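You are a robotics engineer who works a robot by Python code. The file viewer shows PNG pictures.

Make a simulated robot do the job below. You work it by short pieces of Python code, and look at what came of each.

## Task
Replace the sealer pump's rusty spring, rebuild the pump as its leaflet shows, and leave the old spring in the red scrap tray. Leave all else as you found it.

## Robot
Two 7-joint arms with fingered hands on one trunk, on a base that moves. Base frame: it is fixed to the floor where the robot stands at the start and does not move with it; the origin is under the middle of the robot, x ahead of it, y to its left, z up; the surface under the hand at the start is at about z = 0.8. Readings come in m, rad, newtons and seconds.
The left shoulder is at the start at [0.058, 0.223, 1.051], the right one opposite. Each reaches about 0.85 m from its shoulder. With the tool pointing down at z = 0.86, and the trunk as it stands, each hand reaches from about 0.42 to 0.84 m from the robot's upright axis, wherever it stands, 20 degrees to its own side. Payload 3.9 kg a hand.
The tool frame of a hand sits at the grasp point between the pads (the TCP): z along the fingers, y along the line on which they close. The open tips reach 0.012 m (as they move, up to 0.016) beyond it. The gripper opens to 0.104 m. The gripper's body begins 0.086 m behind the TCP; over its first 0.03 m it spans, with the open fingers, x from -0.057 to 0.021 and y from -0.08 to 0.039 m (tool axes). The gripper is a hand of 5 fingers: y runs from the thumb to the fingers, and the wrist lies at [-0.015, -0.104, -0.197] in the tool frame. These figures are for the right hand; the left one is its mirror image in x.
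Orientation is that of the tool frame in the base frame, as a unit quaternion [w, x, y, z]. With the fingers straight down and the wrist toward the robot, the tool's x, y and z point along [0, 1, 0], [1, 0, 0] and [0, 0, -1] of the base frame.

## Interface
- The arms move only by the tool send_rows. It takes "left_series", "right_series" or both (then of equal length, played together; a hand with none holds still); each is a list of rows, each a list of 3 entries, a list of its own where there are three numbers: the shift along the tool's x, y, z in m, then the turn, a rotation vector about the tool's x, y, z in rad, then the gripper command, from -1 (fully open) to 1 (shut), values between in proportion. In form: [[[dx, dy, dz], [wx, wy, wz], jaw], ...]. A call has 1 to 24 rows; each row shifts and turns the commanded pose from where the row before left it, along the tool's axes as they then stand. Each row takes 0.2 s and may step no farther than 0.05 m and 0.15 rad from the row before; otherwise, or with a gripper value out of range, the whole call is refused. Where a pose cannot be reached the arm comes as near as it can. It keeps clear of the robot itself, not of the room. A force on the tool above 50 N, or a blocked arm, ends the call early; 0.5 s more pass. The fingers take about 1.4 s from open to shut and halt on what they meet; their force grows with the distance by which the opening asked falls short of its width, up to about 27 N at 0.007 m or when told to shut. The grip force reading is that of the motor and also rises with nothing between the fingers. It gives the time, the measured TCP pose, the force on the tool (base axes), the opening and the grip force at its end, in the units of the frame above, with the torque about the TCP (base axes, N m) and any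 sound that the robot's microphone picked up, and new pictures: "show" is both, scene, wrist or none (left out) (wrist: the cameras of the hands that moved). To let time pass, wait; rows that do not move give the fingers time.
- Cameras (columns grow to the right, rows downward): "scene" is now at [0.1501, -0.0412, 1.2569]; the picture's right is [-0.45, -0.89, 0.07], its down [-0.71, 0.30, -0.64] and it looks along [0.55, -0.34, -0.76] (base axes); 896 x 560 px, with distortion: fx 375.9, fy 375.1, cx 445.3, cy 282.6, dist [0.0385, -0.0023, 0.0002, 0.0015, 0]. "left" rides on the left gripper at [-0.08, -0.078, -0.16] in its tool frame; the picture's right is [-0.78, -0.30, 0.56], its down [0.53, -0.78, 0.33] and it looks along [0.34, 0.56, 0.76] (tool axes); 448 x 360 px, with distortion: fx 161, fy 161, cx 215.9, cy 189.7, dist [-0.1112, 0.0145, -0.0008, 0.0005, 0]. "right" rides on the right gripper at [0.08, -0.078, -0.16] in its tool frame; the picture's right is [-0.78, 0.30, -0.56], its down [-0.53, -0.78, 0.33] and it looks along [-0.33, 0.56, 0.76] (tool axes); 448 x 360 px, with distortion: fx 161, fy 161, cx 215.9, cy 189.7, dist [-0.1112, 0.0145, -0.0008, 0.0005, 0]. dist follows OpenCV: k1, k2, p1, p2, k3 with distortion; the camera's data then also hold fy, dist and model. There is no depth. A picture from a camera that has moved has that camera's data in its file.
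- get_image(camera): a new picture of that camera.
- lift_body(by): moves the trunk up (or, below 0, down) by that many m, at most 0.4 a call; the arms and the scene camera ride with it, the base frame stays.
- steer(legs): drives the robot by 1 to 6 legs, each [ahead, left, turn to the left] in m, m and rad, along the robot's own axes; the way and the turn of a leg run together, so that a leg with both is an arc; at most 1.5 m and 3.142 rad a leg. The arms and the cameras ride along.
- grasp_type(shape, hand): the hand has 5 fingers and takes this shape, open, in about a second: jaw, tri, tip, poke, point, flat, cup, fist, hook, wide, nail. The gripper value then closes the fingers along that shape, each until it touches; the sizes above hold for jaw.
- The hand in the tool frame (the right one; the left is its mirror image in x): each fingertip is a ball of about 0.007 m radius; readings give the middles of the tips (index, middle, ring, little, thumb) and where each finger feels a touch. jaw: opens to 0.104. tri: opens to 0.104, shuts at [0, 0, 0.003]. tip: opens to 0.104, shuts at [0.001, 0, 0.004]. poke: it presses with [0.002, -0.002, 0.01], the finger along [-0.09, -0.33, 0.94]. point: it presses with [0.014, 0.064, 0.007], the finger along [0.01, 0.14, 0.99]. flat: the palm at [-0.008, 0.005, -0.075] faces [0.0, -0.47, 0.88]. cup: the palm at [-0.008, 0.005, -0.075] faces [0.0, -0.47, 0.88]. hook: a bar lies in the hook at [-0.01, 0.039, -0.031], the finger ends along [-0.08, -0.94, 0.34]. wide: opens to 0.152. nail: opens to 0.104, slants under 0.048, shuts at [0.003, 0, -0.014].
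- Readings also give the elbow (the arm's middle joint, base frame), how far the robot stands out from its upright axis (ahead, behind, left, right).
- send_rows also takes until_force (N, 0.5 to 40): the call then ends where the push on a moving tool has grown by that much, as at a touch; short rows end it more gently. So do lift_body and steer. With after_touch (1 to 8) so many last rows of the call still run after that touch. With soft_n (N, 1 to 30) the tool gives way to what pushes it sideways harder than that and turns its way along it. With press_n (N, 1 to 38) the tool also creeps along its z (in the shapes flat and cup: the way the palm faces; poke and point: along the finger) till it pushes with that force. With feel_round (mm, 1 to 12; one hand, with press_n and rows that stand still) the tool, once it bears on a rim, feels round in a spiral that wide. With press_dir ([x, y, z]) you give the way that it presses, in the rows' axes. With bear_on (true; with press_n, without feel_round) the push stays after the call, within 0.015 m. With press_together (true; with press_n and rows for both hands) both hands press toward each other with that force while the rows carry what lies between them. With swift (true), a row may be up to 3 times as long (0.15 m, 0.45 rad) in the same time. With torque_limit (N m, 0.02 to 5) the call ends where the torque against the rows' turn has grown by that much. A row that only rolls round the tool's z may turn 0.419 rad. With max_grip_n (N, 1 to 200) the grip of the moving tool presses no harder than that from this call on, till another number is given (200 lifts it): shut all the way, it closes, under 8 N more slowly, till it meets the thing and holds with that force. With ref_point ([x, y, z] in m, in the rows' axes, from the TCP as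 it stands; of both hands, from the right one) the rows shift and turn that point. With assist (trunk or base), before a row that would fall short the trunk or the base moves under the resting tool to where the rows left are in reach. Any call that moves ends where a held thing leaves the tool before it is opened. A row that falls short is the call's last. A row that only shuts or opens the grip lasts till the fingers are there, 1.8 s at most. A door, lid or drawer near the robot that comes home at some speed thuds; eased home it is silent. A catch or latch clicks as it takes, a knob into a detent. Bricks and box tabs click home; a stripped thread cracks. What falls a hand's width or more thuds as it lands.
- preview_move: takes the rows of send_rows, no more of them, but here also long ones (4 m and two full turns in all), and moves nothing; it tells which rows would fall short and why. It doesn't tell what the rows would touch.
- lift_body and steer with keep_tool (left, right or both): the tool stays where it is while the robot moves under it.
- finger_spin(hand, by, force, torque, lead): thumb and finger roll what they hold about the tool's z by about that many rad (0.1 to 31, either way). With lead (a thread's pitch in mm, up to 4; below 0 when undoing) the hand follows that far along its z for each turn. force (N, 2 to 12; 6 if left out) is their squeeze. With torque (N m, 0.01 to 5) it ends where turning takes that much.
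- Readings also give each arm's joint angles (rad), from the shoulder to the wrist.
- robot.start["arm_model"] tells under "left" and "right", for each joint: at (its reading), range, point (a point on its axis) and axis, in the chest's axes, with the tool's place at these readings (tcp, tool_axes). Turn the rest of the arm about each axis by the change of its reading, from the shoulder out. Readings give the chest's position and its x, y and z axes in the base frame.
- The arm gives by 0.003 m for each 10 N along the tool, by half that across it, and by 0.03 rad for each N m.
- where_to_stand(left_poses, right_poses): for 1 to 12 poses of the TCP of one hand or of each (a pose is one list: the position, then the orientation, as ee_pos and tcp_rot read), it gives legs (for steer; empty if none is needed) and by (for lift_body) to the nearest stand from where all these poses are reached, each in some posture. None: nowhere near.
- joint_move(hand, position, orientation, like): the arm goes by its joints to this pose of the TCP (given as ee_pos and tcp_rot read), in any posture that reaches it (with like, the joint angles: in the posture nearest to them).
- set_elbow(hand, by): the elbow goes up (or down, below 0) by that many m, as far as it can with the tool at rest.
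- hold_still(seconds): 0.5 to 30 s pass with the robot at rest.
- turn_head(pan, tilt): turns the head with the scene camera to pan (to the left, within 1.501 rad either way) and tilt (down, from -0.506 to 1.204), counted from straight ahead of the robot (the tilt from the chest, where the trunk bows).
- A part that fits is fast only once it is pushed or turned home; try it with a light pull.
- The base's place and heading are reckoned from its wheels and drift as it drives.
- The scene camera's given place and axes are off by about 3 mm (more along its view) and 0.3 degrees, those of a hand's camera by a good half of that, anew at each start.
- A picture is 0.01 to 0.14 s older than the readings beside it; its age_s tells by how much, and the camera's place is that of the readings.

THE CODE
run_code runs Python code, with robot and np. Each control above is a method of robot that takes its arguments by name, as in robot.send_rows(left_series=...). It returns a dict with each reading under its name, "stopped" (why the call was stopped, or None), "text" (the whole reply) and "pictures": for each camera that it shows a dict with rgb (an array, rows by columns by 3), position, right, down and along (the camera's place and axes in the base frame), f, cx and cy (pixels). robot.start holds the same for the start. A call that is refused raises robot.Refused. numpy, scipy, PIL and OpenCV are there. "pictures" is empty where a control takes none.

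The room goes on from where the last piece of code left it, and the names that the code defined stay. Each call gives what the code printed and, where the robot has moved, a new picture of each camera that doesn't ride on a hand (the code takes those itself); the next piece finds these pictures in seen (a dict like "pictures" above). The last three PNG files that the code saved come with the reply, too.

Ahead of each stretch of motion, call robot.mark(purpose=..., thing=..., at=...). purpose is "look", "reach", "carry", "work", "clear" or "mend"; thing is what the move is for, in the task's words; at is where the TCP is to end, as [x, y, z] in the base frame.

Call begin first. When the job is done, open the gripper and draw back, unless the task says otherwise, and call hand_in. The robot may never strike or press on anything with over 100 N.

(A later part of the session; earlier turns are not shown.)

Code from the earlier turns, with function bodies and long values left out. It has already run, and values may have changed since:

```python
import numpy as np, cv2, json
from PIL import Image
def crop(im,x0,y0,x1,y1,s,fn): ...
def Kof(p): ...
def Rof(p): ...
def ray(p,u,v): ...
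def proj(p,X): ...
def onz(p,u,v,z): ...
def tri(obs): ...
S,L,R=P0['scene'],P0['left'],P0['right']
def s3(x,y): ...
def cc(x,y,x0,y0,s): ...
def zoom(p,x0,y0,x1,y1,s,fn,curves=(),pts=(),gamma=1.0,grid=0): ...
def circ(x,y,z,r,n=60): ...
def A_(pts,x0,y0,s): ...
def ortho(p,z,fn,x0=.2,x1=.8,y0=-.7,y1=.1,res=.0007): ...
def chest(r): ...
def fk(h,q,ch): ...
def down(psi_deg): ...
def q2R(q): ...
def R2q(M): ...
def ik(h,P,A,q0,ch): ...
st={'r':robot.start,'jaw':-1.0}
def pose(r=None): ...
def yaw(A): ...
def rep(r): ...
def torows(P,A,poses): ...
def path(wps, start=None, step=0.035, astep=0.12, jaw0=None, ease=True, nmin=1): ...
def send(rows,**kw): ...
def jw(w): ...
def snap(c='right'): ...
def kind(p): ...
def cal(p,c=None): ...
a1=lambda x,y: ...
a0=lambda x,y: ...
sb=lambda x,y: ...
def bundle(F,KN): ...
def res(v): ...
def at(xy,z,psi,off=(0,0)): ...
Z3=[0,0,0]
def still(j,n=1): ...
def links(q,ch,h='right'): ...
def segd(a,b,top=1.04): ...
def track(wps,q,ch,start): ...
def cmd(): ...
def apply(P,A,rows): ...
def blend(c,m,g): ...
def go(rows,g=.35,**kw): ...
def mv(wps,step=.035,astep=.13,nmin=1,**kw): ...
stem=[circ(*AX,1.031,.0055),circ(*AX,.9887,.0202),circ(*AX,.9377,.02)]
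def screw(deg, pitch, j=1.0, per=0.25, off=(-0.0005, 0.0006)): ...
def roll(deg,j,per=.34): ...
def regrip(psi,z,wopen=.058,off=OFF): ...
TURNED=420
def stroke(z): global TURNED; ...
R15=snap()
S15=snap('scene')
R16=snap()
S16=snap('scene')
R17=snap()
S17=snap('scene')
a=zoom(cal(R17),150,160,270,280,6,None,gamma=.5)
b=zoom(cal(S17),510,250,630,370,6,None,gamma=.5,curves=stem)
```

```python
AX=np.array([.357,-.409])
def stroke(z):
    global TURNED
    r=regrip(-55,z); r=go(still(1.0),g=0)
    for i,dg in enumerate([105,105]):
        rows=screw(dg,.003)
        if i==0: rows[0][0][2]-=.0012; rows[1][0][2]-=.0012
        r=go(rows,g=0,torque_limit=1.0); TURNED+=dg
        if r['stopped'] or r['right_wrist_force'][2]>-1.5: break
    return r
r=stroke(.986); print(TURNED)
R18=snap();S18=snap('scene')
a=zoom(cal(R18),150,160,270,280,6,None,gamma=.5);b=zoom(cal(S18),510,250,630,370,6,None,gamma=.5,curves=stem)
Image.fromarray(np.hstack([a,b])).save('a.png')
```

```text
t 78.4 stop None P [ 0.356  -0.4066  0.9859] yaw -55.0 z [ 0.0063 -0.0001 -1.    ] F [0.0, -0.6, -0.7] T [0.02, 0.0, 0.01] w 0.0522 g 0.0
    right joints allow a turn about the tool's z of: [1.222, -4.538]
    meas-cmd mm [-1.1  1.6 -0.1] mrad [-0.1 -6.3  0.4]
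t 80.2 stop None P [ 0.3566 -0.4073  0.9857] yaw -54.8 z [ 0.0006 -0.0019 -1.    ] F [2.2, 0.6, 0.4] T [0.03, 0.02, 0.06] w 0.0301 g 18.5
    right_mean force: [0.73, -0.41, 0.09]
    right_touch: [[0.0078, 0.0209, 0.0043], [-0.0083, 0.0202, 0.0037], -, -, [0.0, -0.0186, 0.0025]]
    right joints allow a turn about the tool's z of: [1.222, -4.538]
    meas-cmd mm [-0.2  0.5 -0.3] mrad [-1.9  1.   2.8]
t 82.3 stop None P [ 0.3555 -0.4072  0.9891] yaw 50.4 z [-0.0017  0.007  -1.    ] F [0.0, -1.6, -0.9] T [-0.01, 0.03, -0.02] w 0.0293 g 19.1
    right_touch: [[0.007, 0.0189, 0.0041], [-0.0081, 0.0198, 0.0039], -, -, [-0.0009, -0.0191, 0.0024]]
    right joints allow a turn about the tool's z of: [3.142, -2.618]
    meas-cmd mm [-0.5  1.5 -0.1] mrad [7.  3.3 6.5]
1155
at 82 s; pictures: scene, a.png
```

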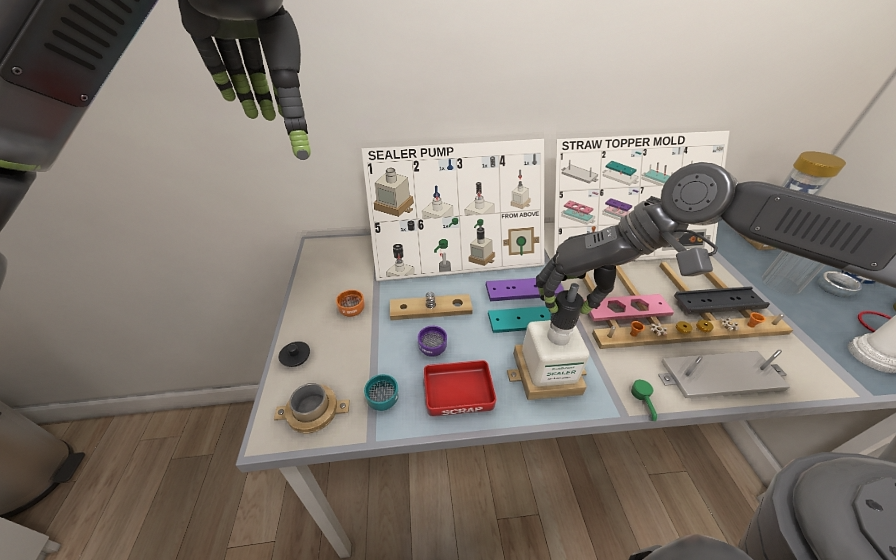

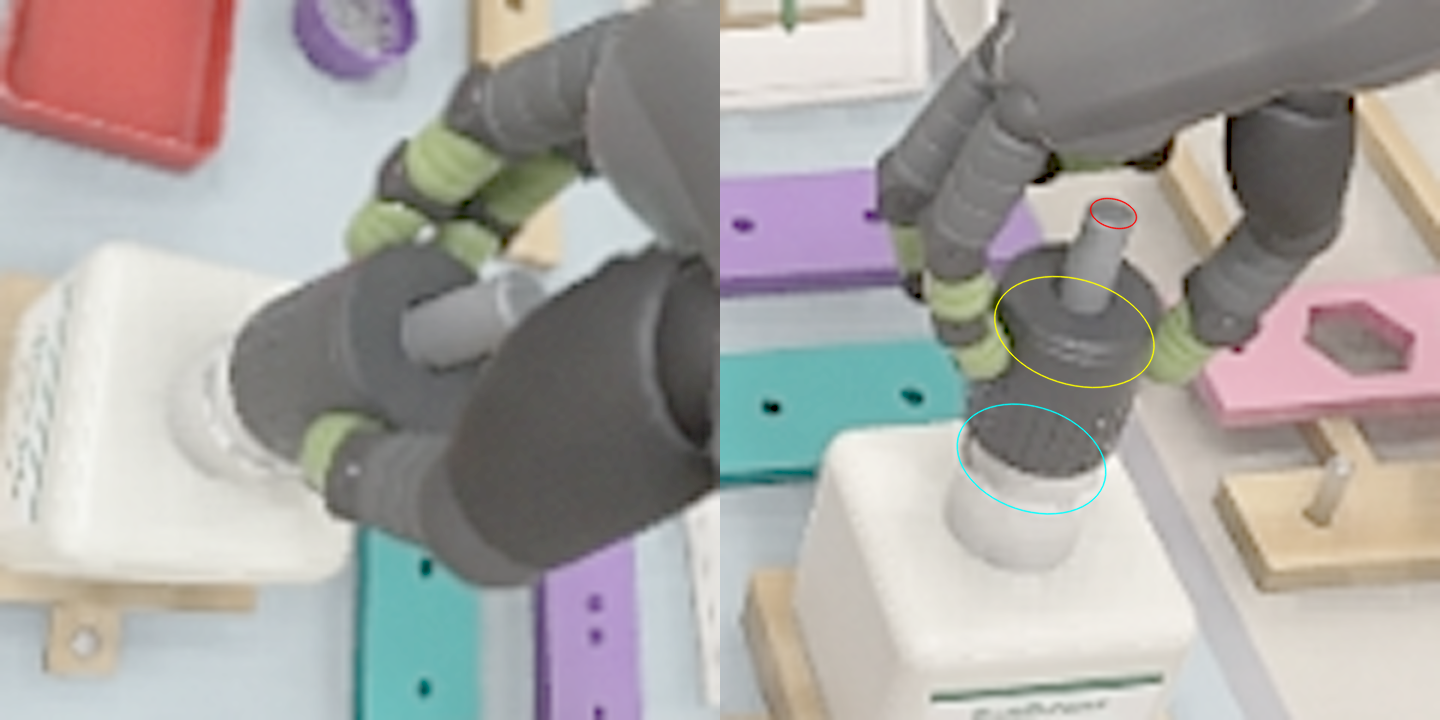

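```python
CFREE=(cmd(),pose())
robot.mark(purpose='carry',thing='pump collar',at=[.305,-.540,.841])
P,A=cmd(); 
up=lambda dz,n,j=1.0:torows(*cmd(),[(cmd()[0]+[0,0,dz*(i+1)/n],cmd()[1],j) for i in range(n)])
r=go(up(.012,3),g=.2,until_force=4)
R19=snap();S19=snap('scene')
if not r['stopped'] and r['right_wrist_force'][2]>-2.5:
    r=go(up(.030,6),g=.2,until_force=4)
R20=snap();S20=snap('scene')
a=zoom(cal(R20),150,160,270,280,6,None,gamma=.6);b=zoom(cal(S20),510,230,630,350,6,None,gamma=.6,curves=stem[:1])
Image.fromarray(np.hstack([a,b])).save('a.png')
```

```text
t 83.3 stop None P [ 0.3552 -0.4082  1.0007] yaw 50.1 z [-0.0024  0.0051 -1.    ] F [-0.1, -0.1, -0.2] T [0.02, -0.04, 0.02] w 0.0308 g 18.9
    right_touch: [[0.0059, 0.0191, 0.0041], [-0.0081, 0.0198, 0.0042], -, -, [0.0004, -0.0203, 0.0031]]
    right joints allow a turn about the tool's z of: [3.142, -2.618]
    meas-cmd mm [-0.8  0.5 -0.5] mrad [5.2 4.  2. ]
t 85.4 stop None P [ 0.3556 -0.4076  1.0319] yaw 50.1 z [-0.0044 -0.0005 -1.    ] F [-0.4, 0.8, -0.7] T [0.02, -0.02, -0.01] w 0.031 g 19.0
    right_touch: [[0.0062, 0.0186, 0.0036], [-0.0084, 0.0199, 0.0042], -, -, [-0.0012, -0.0202, 0.0029]]
    right joints allow a turn about the tool's z of: [2.094, -2.618]
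    meas-cmd mm [-0.2  1.   0.8] mrad [-1.5  5.2  1.6]
at 85 s; pictures: scene, a.png
```

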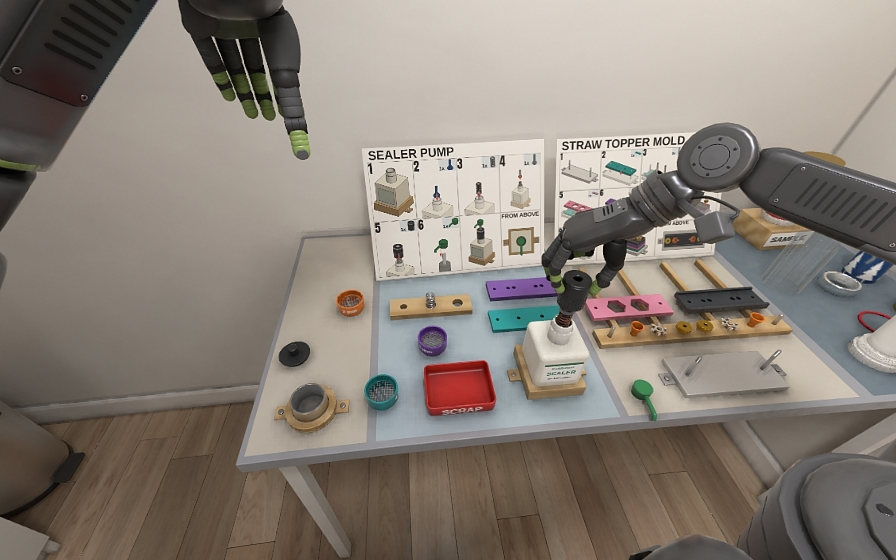

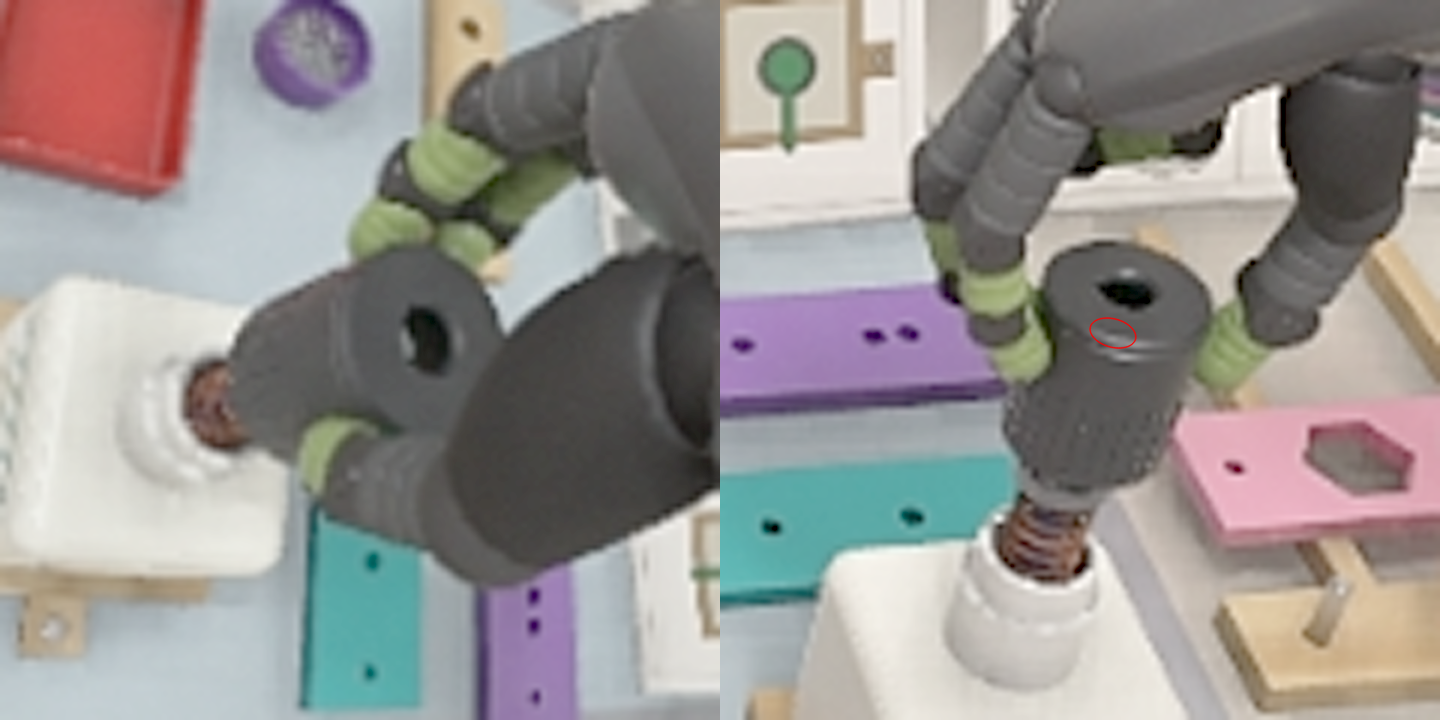

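```python
CP=np.array([.304,-.542]); CPSI=58
P,A=cmd()
r=mv([([P[0],P[1],1.06],50,1),([P[0],P[1],1.084],50,1),([.343,-.44,1.092],52,1),([.315,-.515,1.05],56,1),([*CP,.95],CPSI,1),([*CP,.852],CPSI,1)],step=.025)
R21=snap();S21=snap('scene')
r=go([[[0,0,.003],Z3,1.0]]*6,until_force=2.5)
R22=snap();S22=snap('scene')
a=zoom(cal(R22),140,160,280,280,6,None,gamma=.6);b=zoom(cal(S22),570,310,690,430,6,None,gamma=.6)
Image.fromarray(np.hstack([a,b])).save('a.png')
zoom(cal(S22),535,270,605,355,13,'b.png',gamma=.7,curves=stem[:1])
```

```text
t 89.2 stop None P [ 0.3043 -0.5409  0.8504] yaw 58.4 z [-0.0082  0.0003 -1.    ] F [0.5, 0.3, 0.0] T [0.0, -0.01, -0.01] w 0.031 g 18.8
    right_touch: [[0.0048, 0.0182, 0.0037], [-0.0082, 0.0193, 0.0038], -, -, [-0.0012, -0.02, 0.0028]]
    right joints allow a turn about the tool's z of: [0.698, -1.92]
    meas-cmd mm [ 0.3  1.1 -1.6] mrad [0.3 8.2 7.4]
t 90.9 stop stopped in row 6 (right hand): the force on the tool changed by as much as was asked; the commanded pose now lies on the row's line, as far along as the tool got P [ 0.3035 -0.5419  0.8399] yaw 58.4 z [-0.0063 -0.0003 -1.    ] F [-0.3, 0.1, -0.1] T [0.02, -0.04, -0.01] w 0.0307 g 21.6
    right_touch: [[0.0059, 0.0196, 0.0042], [-0.008, 0.0201, 0.0045], -, -, [-0.0006, -0.0188, 0.0036]]
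    right joints allow a turn about the tool's z of: [0.698, -1.92]
    stopped in row 6 (right hand): the force on the tool changed by as much as was asked; the commanded pose now lies on the row's line, as far along as the tool got
at 91 s; pictures: scene, a.png, b.png
```

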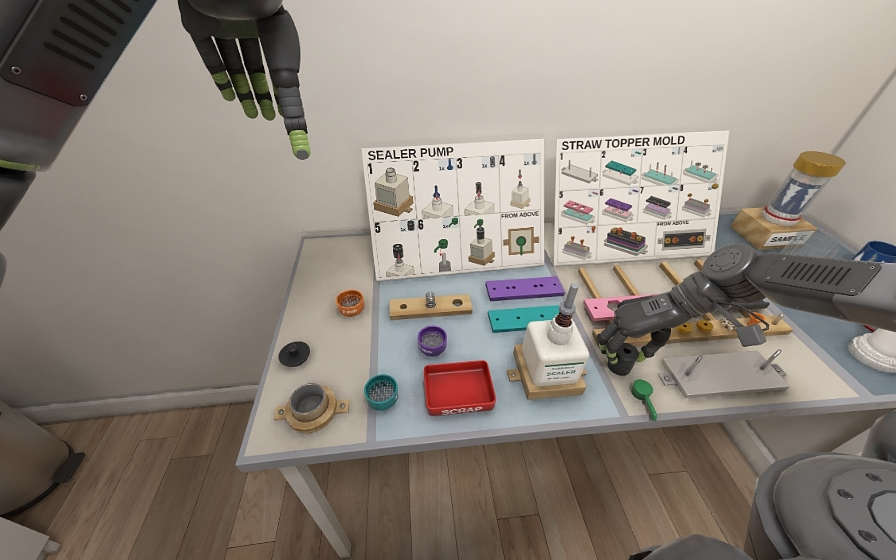

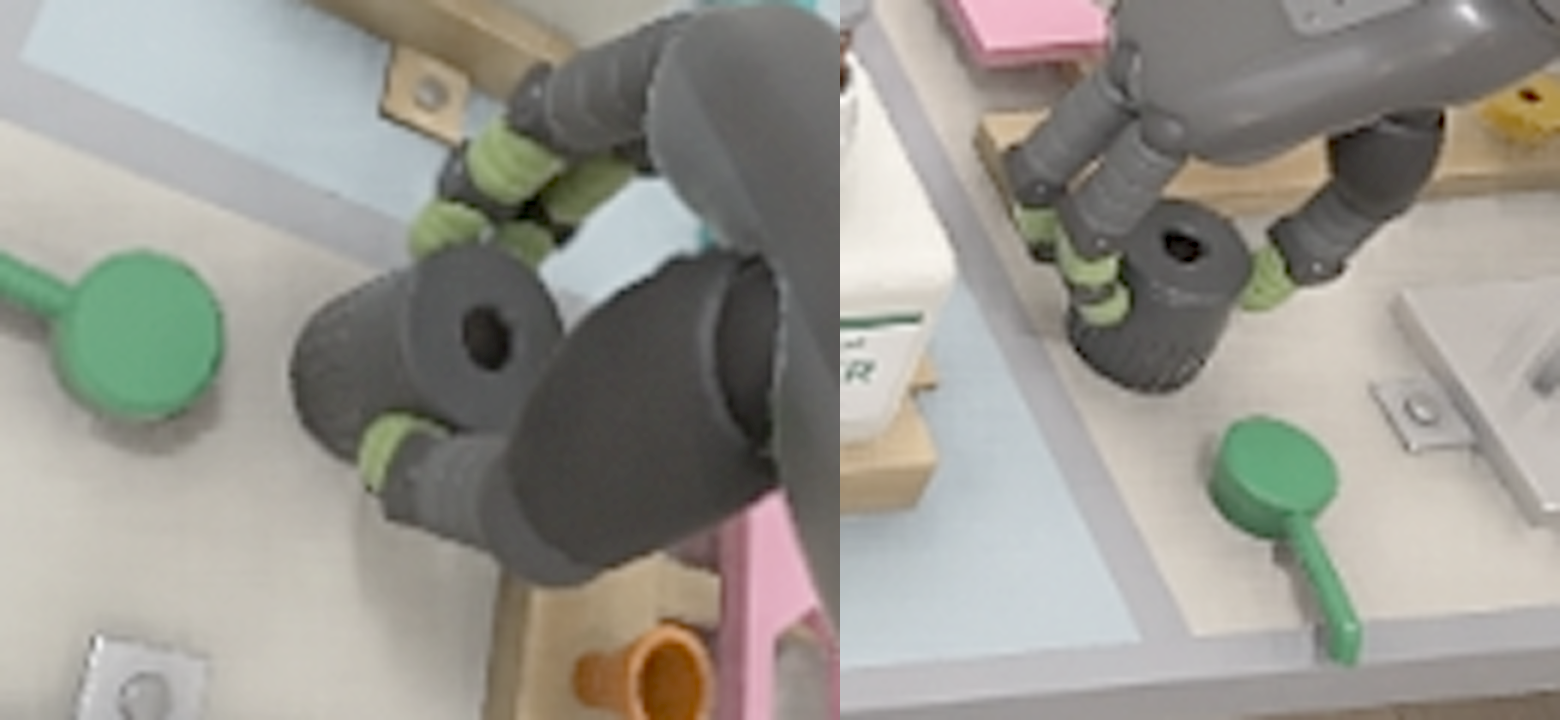

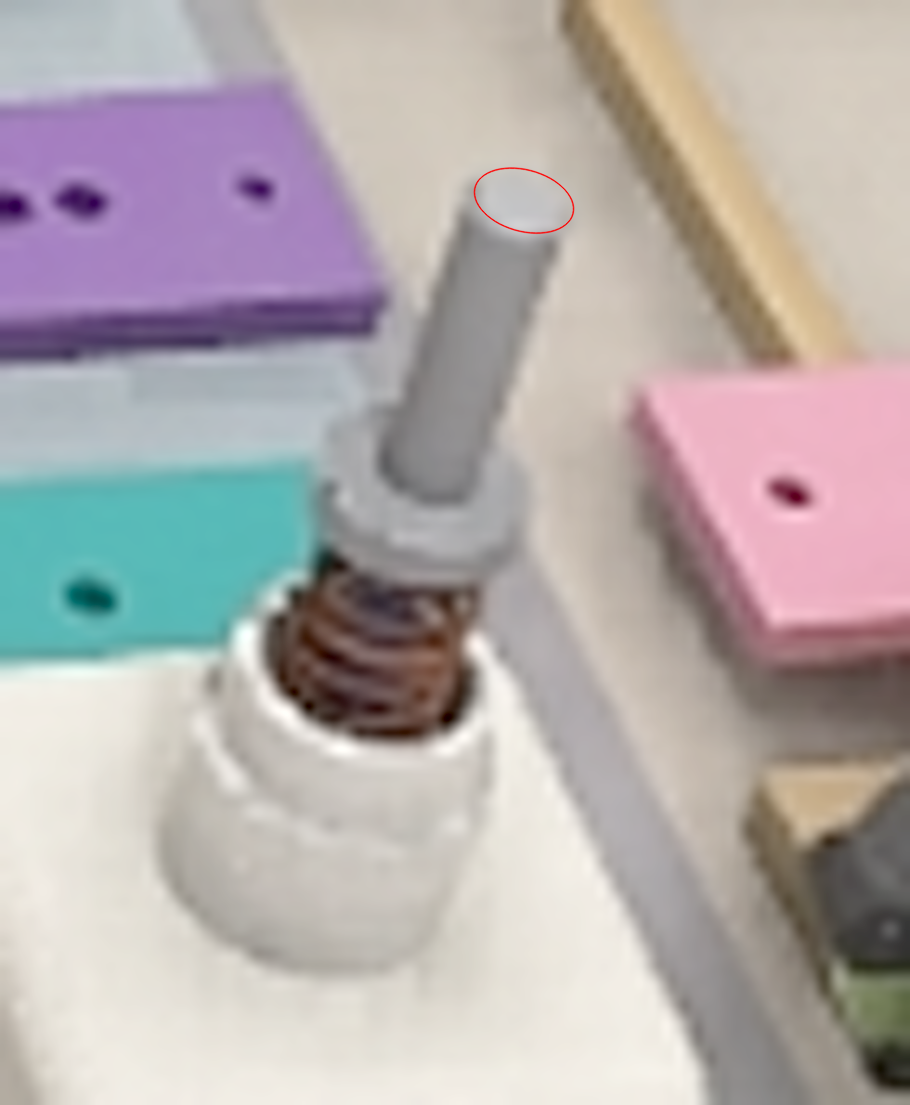

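```python
CREL=(cmd(),pose())
robot.mark(purpose='clear',thing='pump collar',at=[*CP,.90])
r=go(still(jw(.056)),g=.3)
r=mv([([*cmd()[0][:2],.885],CPSI,jw(.056))],step=.02)
R23=snap()
PPSI=35; POFF=(-.0005,.0015)
G=at(AX,1.05,PPSI,POFF)
robot.mark(purpose='reach',thing='pump plunger',at=[*G[:2],1.016])
r=mv([([*CP,.98],54,jw(.05)),([.318,-.505,1.058],45,jw(.04)),([.350,-.425,1.064],37,jw(.034)),(G,PPSI,jw(.034))],step=.035)
R24=snap();S24=snap('scene')
cv=[circ(*AX,1.031,.0055),circ(*AX,.985,.0125),circ(*AX,.952,.016)]
a=zoom(cal(R24),170,195,240,255,12,None,gamma=.7,curves=cv);b=zoom(cal(S24),540,275,600,335,12,None,gamma=.7,curves=cv)
Image.fromarray(np.hstack([a,b])).save('a.png')
zoom(cal(R23),140,160,280,280,6,'b.png',gamma=.6,curves=[circ(*CREL[0][0][:2],.851,.02),circ(*CREL[0][0][:2],.80,.02)])
```

```text
t 92.6 stop None P [ 0.3037 -0.5414  0.8394] yaw 58.4 z [-0.0082  0.0003 -1.    ] F [0.1, -0.1, 0.4] T [-0.04, 0.0, 0.0] w 0.0557 g 0.1
    right_mean force: [-0.1, 0.0, 0.27]
    right joints allow a turn about the tool's z of: [0.698, -1.92]
    meas-cmd mm [-0.1  0.4 -0.5] mrad [0.4 3.6 2.4]
t 93.8 stop None P [ 0.3021 -0.5414  0.8841] yaw 57.7 z [ 0.0044  0.0008 -1.    ] F [0.0, -1.1, 0.3] T [0.0, 0.0, -0.01] w 0.0557 g 0.0
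    right joints allow a turn about the tool's z of: [0.873, -2.094]
    meas-cmd mm [-1.7  0.2 -0.9] mrad [ 0.8 -4.4 -4.7]
t 95.9 stop None P [ 0.3563 -0.41    1.0493] yaw 35.0 z [ 0.0018  0.0035 -1.    ] F [0.2, -0.8, -1.1] T [0.02, 0.02, 0.0] w 0.0331 g 0.0
    right joints allow a turn about the tool's z of: [1.745, -2.793]
    meas-cmd mm [ 0.8 -0.5 -0.7] mrad [ 3.5 -1.8 -0.5]
at 96 s; pictures: scene, a.png, b.png
```

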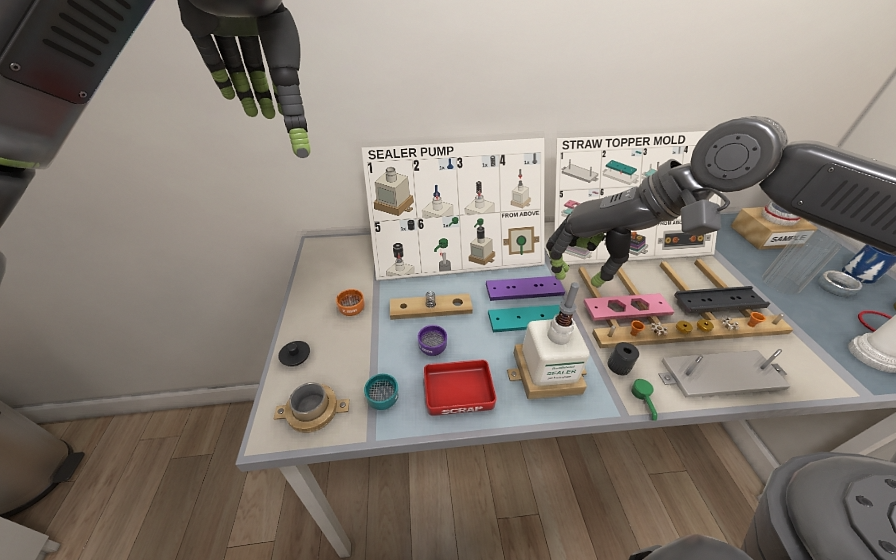

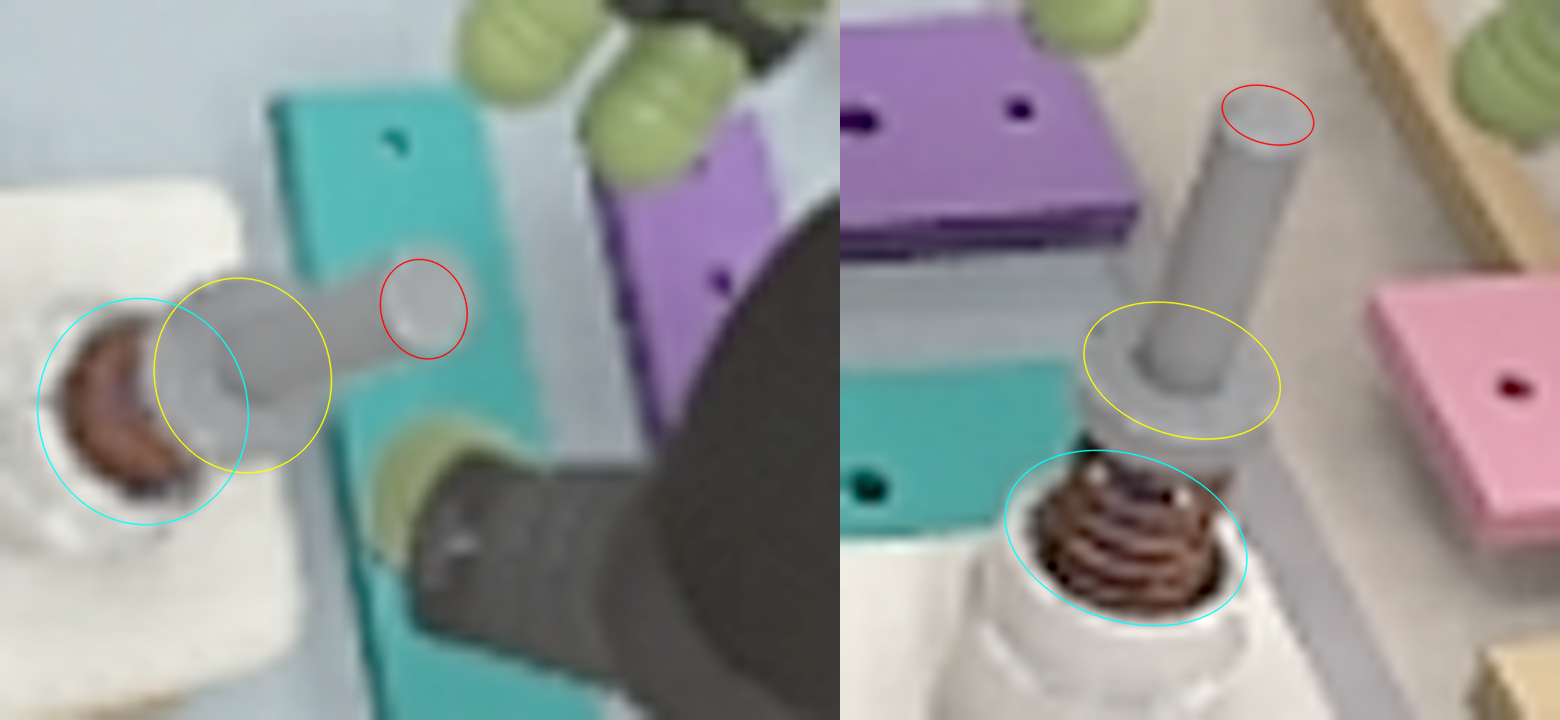

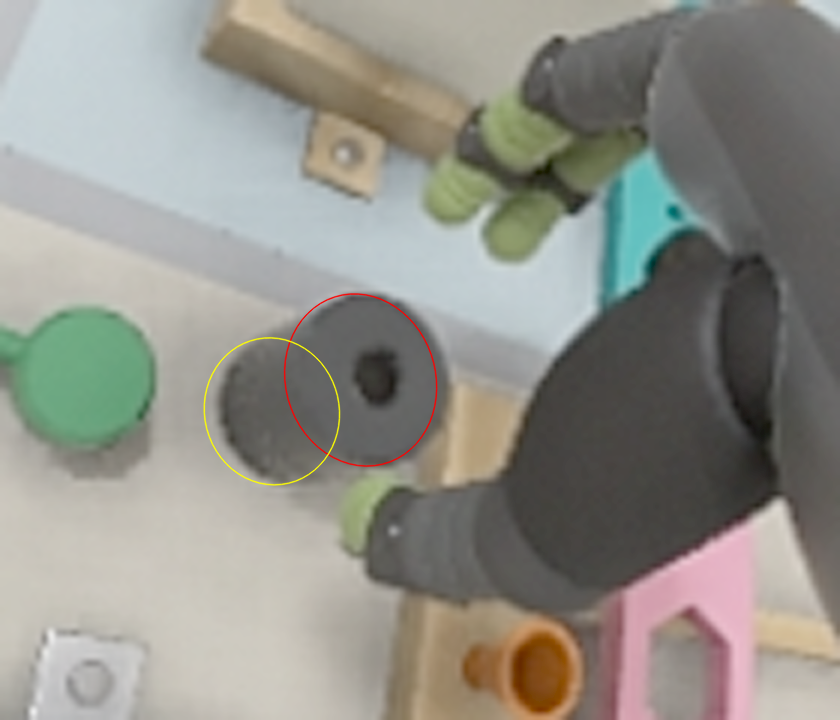

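```python
G=at(AX+[0,.0003],1.015,PPSI,POFF)
r=mv([(G,PPSI,jw(.028))],step=.012)
r=go(still(1.0)+still(1.0,2),g=.2,max_grip_n=10); print(r['right_fingertips'])
PG=(cmd(),pose()); R25=snap();S25=snap('scene')
robot.mark(purpose='carry',thing='pump plunger',at=[.629,-.228,.85])
r=go(up(.035,7),g=.2,until_force=4)
R26=snap();S26=snap('scene')
a=zoom(cal(R25),170,190,250,255,10,None,gamma=.7,curves=cv);b=zoom(cal(S25),540,270,600,335,10,None,gamma=.7,curves=cv)
Image.fromarray(np.hstack([a,b])).save('a.png')
a=zoom(cal(R26),165,185,250,260,10,None,gamma=.7,curves=cv[2:]);b=zoom(cal(S26),540,255,610,330,10,None,gamma=.7,curves=cv[2:])
Image.fromarray(np.hstack([a,b])).save('b.png')
```

```text
t 97.0 stop None P [ 0.356  -0.4095  1.0146] yaw 35.0 z [ 0.0009  0.0018 -1.    ] F [0.6, -0.7, -1.3] T [-0.03, 0.01, -0.01] w 0.0242 g 0.1
    right joints allow a turn about the tool's z of: [1.92, -2.967]
    meas-cmd mm [ 0.5 -0.3 -0.4] mrad [ 1.8 -0.9 -0.5]
t 98.8 stop None P [ 0.356  -0.4093  1.0143] yaw 35.0 z [ 0.0009  0.0018 -1.    ] F [0.4, 0.3, -0.3] T [0.02, 0.02, -0.01] w 0.0021 g 7.3
    right_mean force: [-0.06, -0.09, 0.09]
    right_touch: [[0.0049, 0.004, 0.0047], [-0.0046, 0.0047, 0.0045], -, -, [0.0002, -0.0037, 0.003]]
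    right joints allow a turn about the tool's z of: [1.92, -2.967]
    meas-cmd mm [ 0.3 -0.  -0.6] mrad [ 1.2 -0.6 -0.3]
[[0.009, 0.0079, 0.0046], [-0.0093, 0.0078, 0.0033], [-0.0243, -0.0076, -0.0606], [-0.0358, -0.0082, -0.0668], [-0.0002, -0.0101, 0.0033]]
t 100.7 stop None P [ 0.3563 -0.4085  1.0489] yaw 35.0 z [ 0.0027  0.0008 -1.    ] F [-0.4, 0.6, -0.2] T [0.0, 0.02, 0.02] w 0.0021 g 7.2
    right_touch: [[0.0054, 0.0046, 0.0038], [-0.0053, 0.005, 0.0043], -, -, [0.0003, -0.0042, 0.0024]]
    right joints allow a turn about the tool's z of: [1.745, -2.967]
    meas-cmd mm [ 0.6  0.8 -0.8] mrad [-0.  -2.3 -0.2]
at 101 s; pictures: scene, a.png, b.png
```

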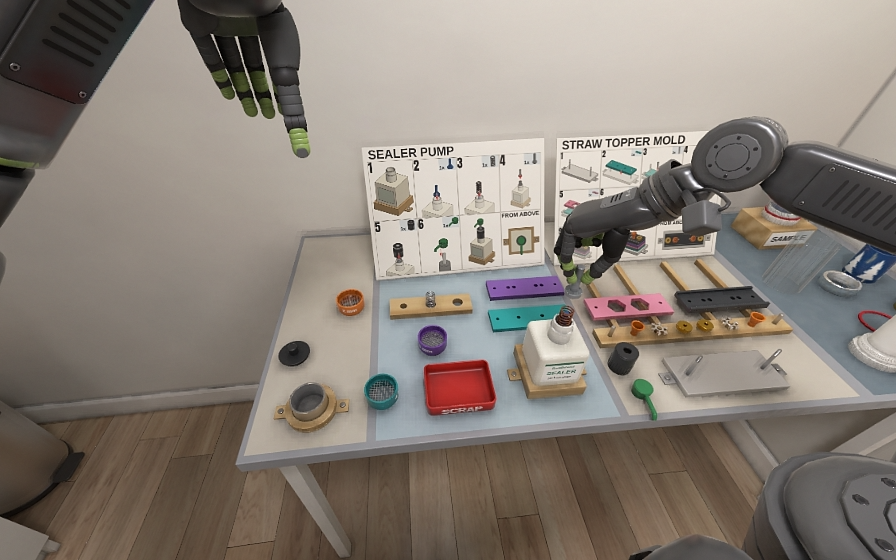

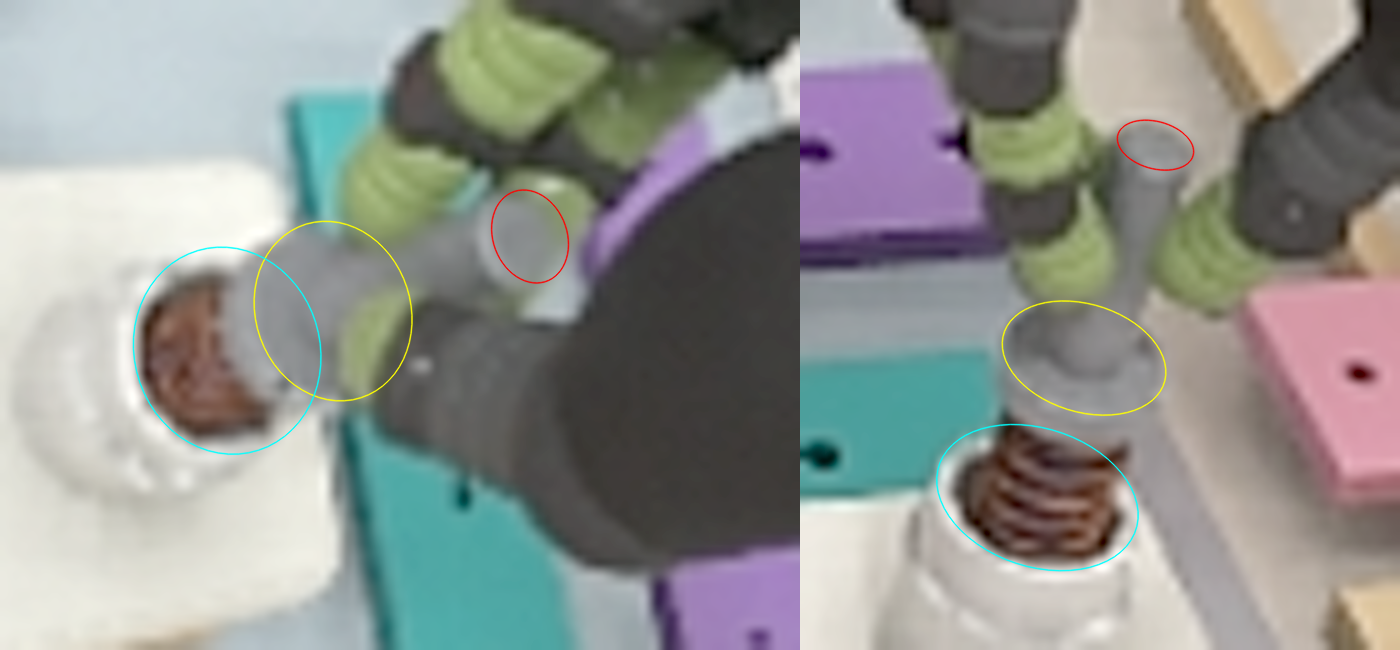

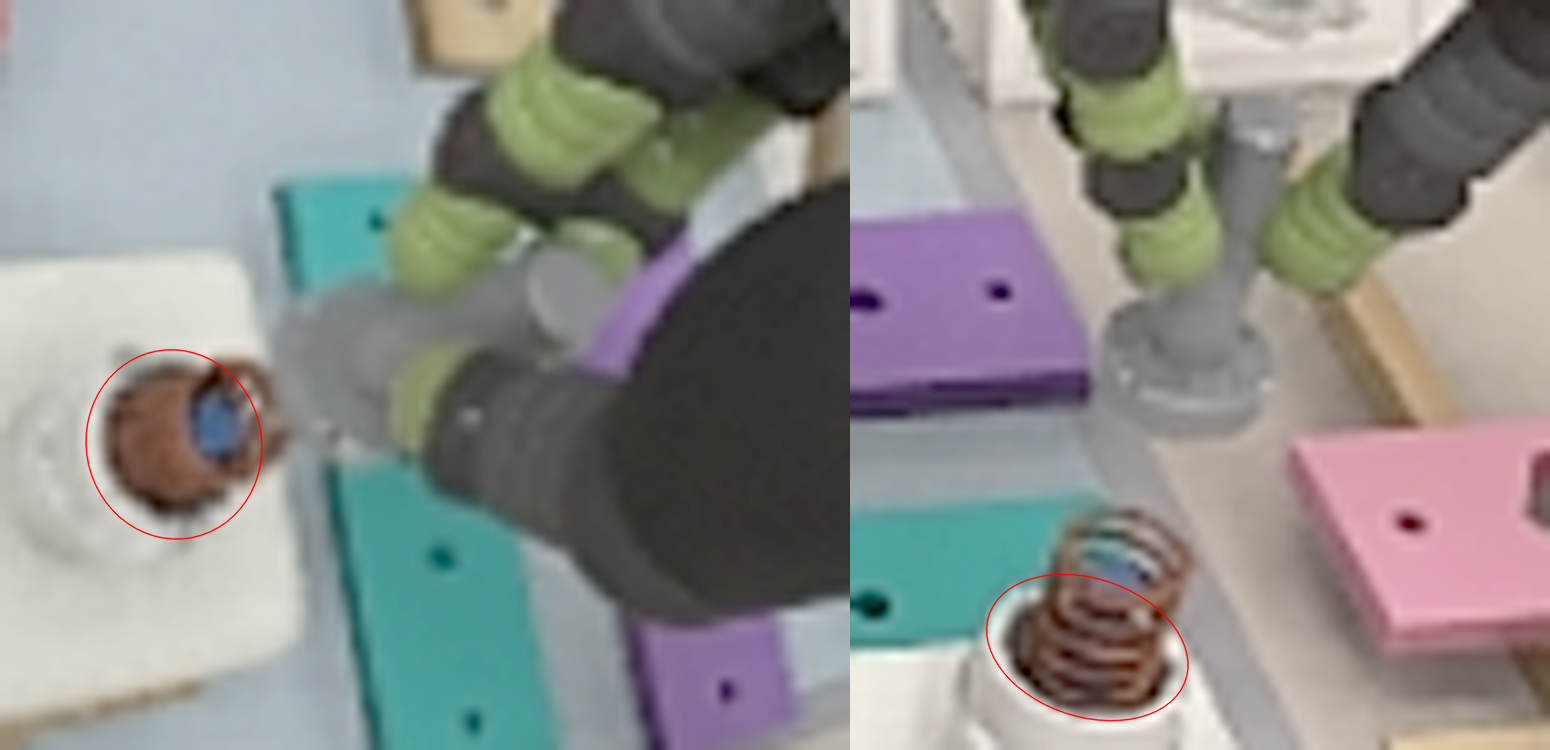

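```python
def cyl(c,r,ax=(0,0,1),n=50):
    ax=np.array(ax,float);ax/=np.linalg.norm(ax);a=np.cross(ax,[1,0,0]);a/=np.linalg.norm(a);b=np.cross(ax,a)
    t=np.linspace(0,2*np.pi,n)[:,None]; return np.array(c)+r*(np.cos(t)*a+np.sin(t)*b)
def T2(pr,ps,br,bs,s,qr,qs):
    # qr,qs pixel in the side-by-side picture
    return tri([(cal(pr),*cc(*qr,br[0],br[1],s)),(cal(ps),*cc(qs[0]-(br[2]-br[0])*s,qs[1],bs[0],bs[1],s))])
br,bs=(165,185,250,260),(540,255,610,330)
top=T2(R26,S26,br,bs,10,(568,293),(1262,126)); fl=T2(R26,S26,br,bs,10,(368,368),(1187,362)); sp=T2(R26,S26,br,bs,10,(236,418),(1125,556)); vl=T2(R26,S26,br,bs,10,(218,422),(1122,572))
print(top,fl,sp,vl,sep='\n'); P,A=pose(); print(A.T@(top[0]-P),A.T@(fl[0]-P))
ax=top[0]-fl[0]; ax/=np.linalg.norm(ax)
cvs=[cyl(top[0],.0055,ax),cyl(fl[0],.0125,ax),cyl(fl[0]-.004*ax,.0125,ax),cyl(sp[0],.0095)]
a=zoom(cal(R26),*br,10,None,gamma=.7,curves=cvs);b=zoom(cal(S26),*bs,10,None,gamma=.7,curves=cvs)
Image.fromarray(np.hstack([a,b])).save('b.png')
zoom(S,525,25,590,110,12,'a.png')
```

```text
(array([ 0.3575, -0.4087,  1.065 ]), [array([-0.6,  0.3]), array([-0.2, -0.5])])
(array([ 0.3569, -0.4087,  1.0183]), [array([-0.6,  0.4]), array([-0.4, -0.6])])
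(array([ 0.3565, -0.4089,  0.9754]), [array([-0.6,  0.4]), array([-0.4, -0.6])])
(array([ 0.3551, -0.4081,  0.9729]), [array([-0.3,  0.3]), array([-0.3, -0.3])])
[-0.0009  0.0009 -0.0161] [-0.0005  0.0002  0.0306]
at 101 s; pictures: b.png, a.png
```

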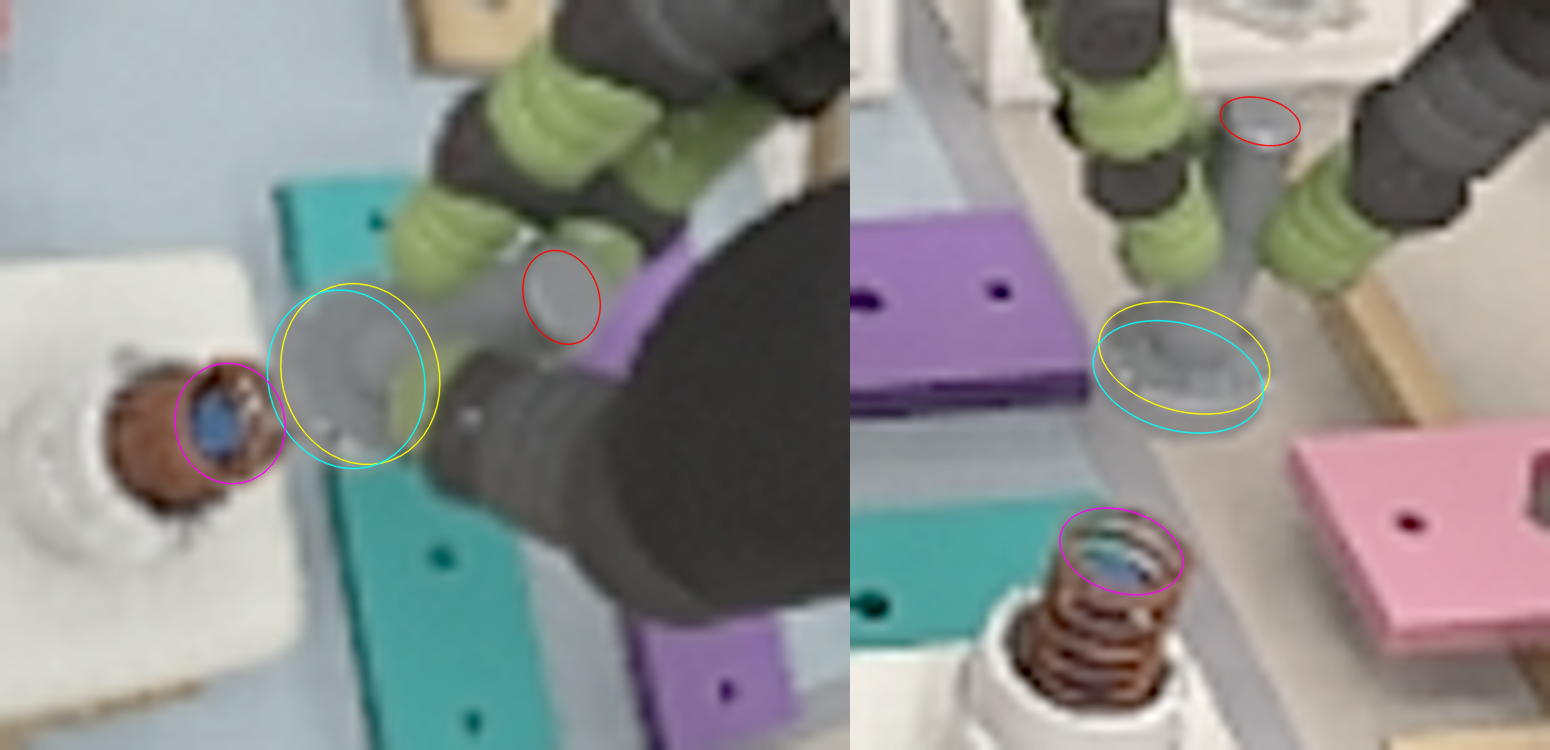

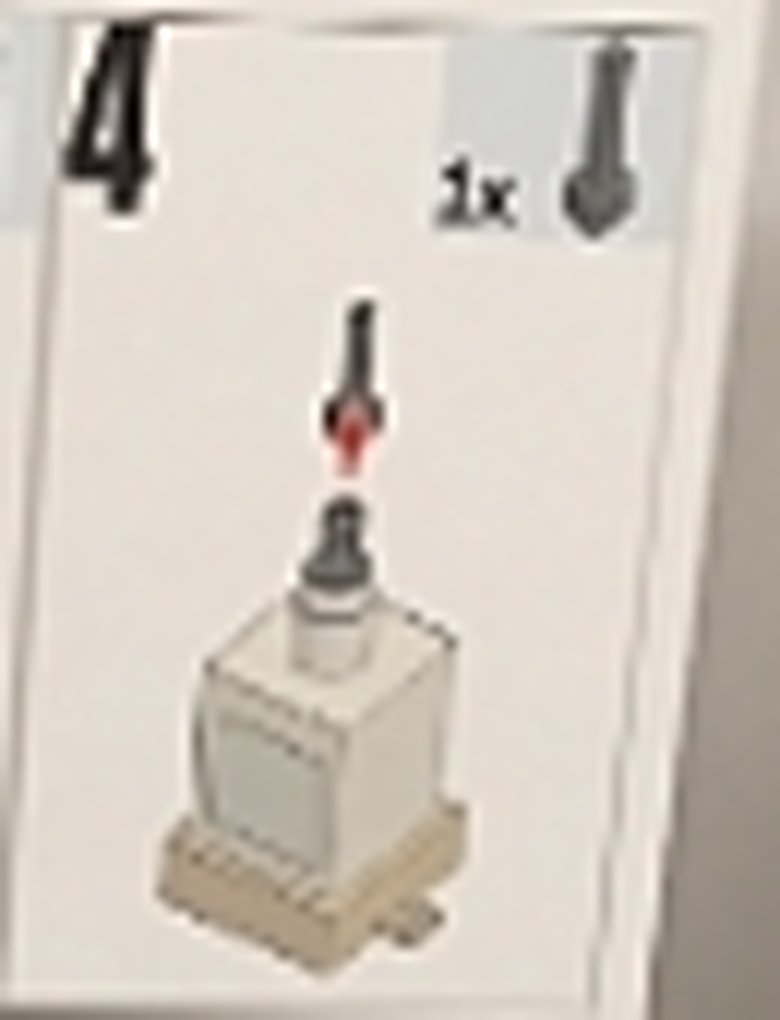

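```python
HL=np.array([.6292,-.2283]); PB=(-.0005,.0002)
G=at(HL,.872,PPSI,PB)
q=np.array(st['r']['right_joint angles'])
wps=[([.42,-.368,1.045],PPSI,1),([.56,-.272,.97],PPSI,1),([*G[:2],.90],PPSI,1),(G,PPSI,1)]
print(track(wps,q,chest(st['r']),cmd())[1:])
r=mv(wps,step=.03); print(r['right_elbow'])
R27=snap();S27=snap('scene');L27=snap('left');L27['kind']='L'
P,A=pose()
cvs=[circ(*HL,.815,.0078),cyl(P+A@[-.0005,.0002,.0306],.0125),circ(.607,-.284,.815,.011)]
def box(p,X,w,h):
    u,v=proj(cal(p),X)[0]; x0=int(np.clip(round(u-w/2),0,p['rgb'].shape[1]-w)); y0=int(np.clip(round(v-h/2),0,p['rgb'].shape[0]-h)); return (x0,y0,x0+w,y0+h)
def multi(ps,X,w,h,s,fn,cvs=(),gamma=.75,pts=()):
    bs=[box(p,X,w,h) for p in ps]; print('boxes',bs)
    Image.fromarray(np.hstack([zoom(cal(p),*b,s,None,gamma=gamma,curves=cvs,pts=pts) for p,b in zip(ps,bs)])).save(fn); return bs
bs=multi([R27,S27],[*HL,.83],70,70,11,'a.png',cvs)
zoom(cal(R27),0,0,448,360,3,'b.png',curves=cvs)
```

```text
(np.float64(7.950482459416617e-07), array([0.0619, 0.1102, 0.1737]), array([ 0.2705, -0.408 ,  1.102 ]), array([ 0.5519, -0.3002,  1.0692]))
t 104.5 stop None P [ 0.6287 -0.2278  0.8715] yaw 35.0 z [ 0.0009  0.0018 -1.    ] F [-0.9, 0.6, -1.1] T [0.03, -0.02, 0.0] w 0.0023 g 6.9
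    right_touch: [[0.0041, 0.0044, 0.0042], [-0.0047, 0.0052, 0.0042], -, -, [-0.0014, -0.004, 0.003]]
    right joints allow a turn about the tool's z of: [2.269, -0.698]
    meas-cmd mm [-0.   0.2 -0.5] mrad [ 1.8 -0.9 -0.5]
[0.2668, -0.4093, 1.1007]
boxes [(163, 188, 233, 258), (368, 266, 438, 336)]
at 105 s; pictures: scene, a.png, b.png
```

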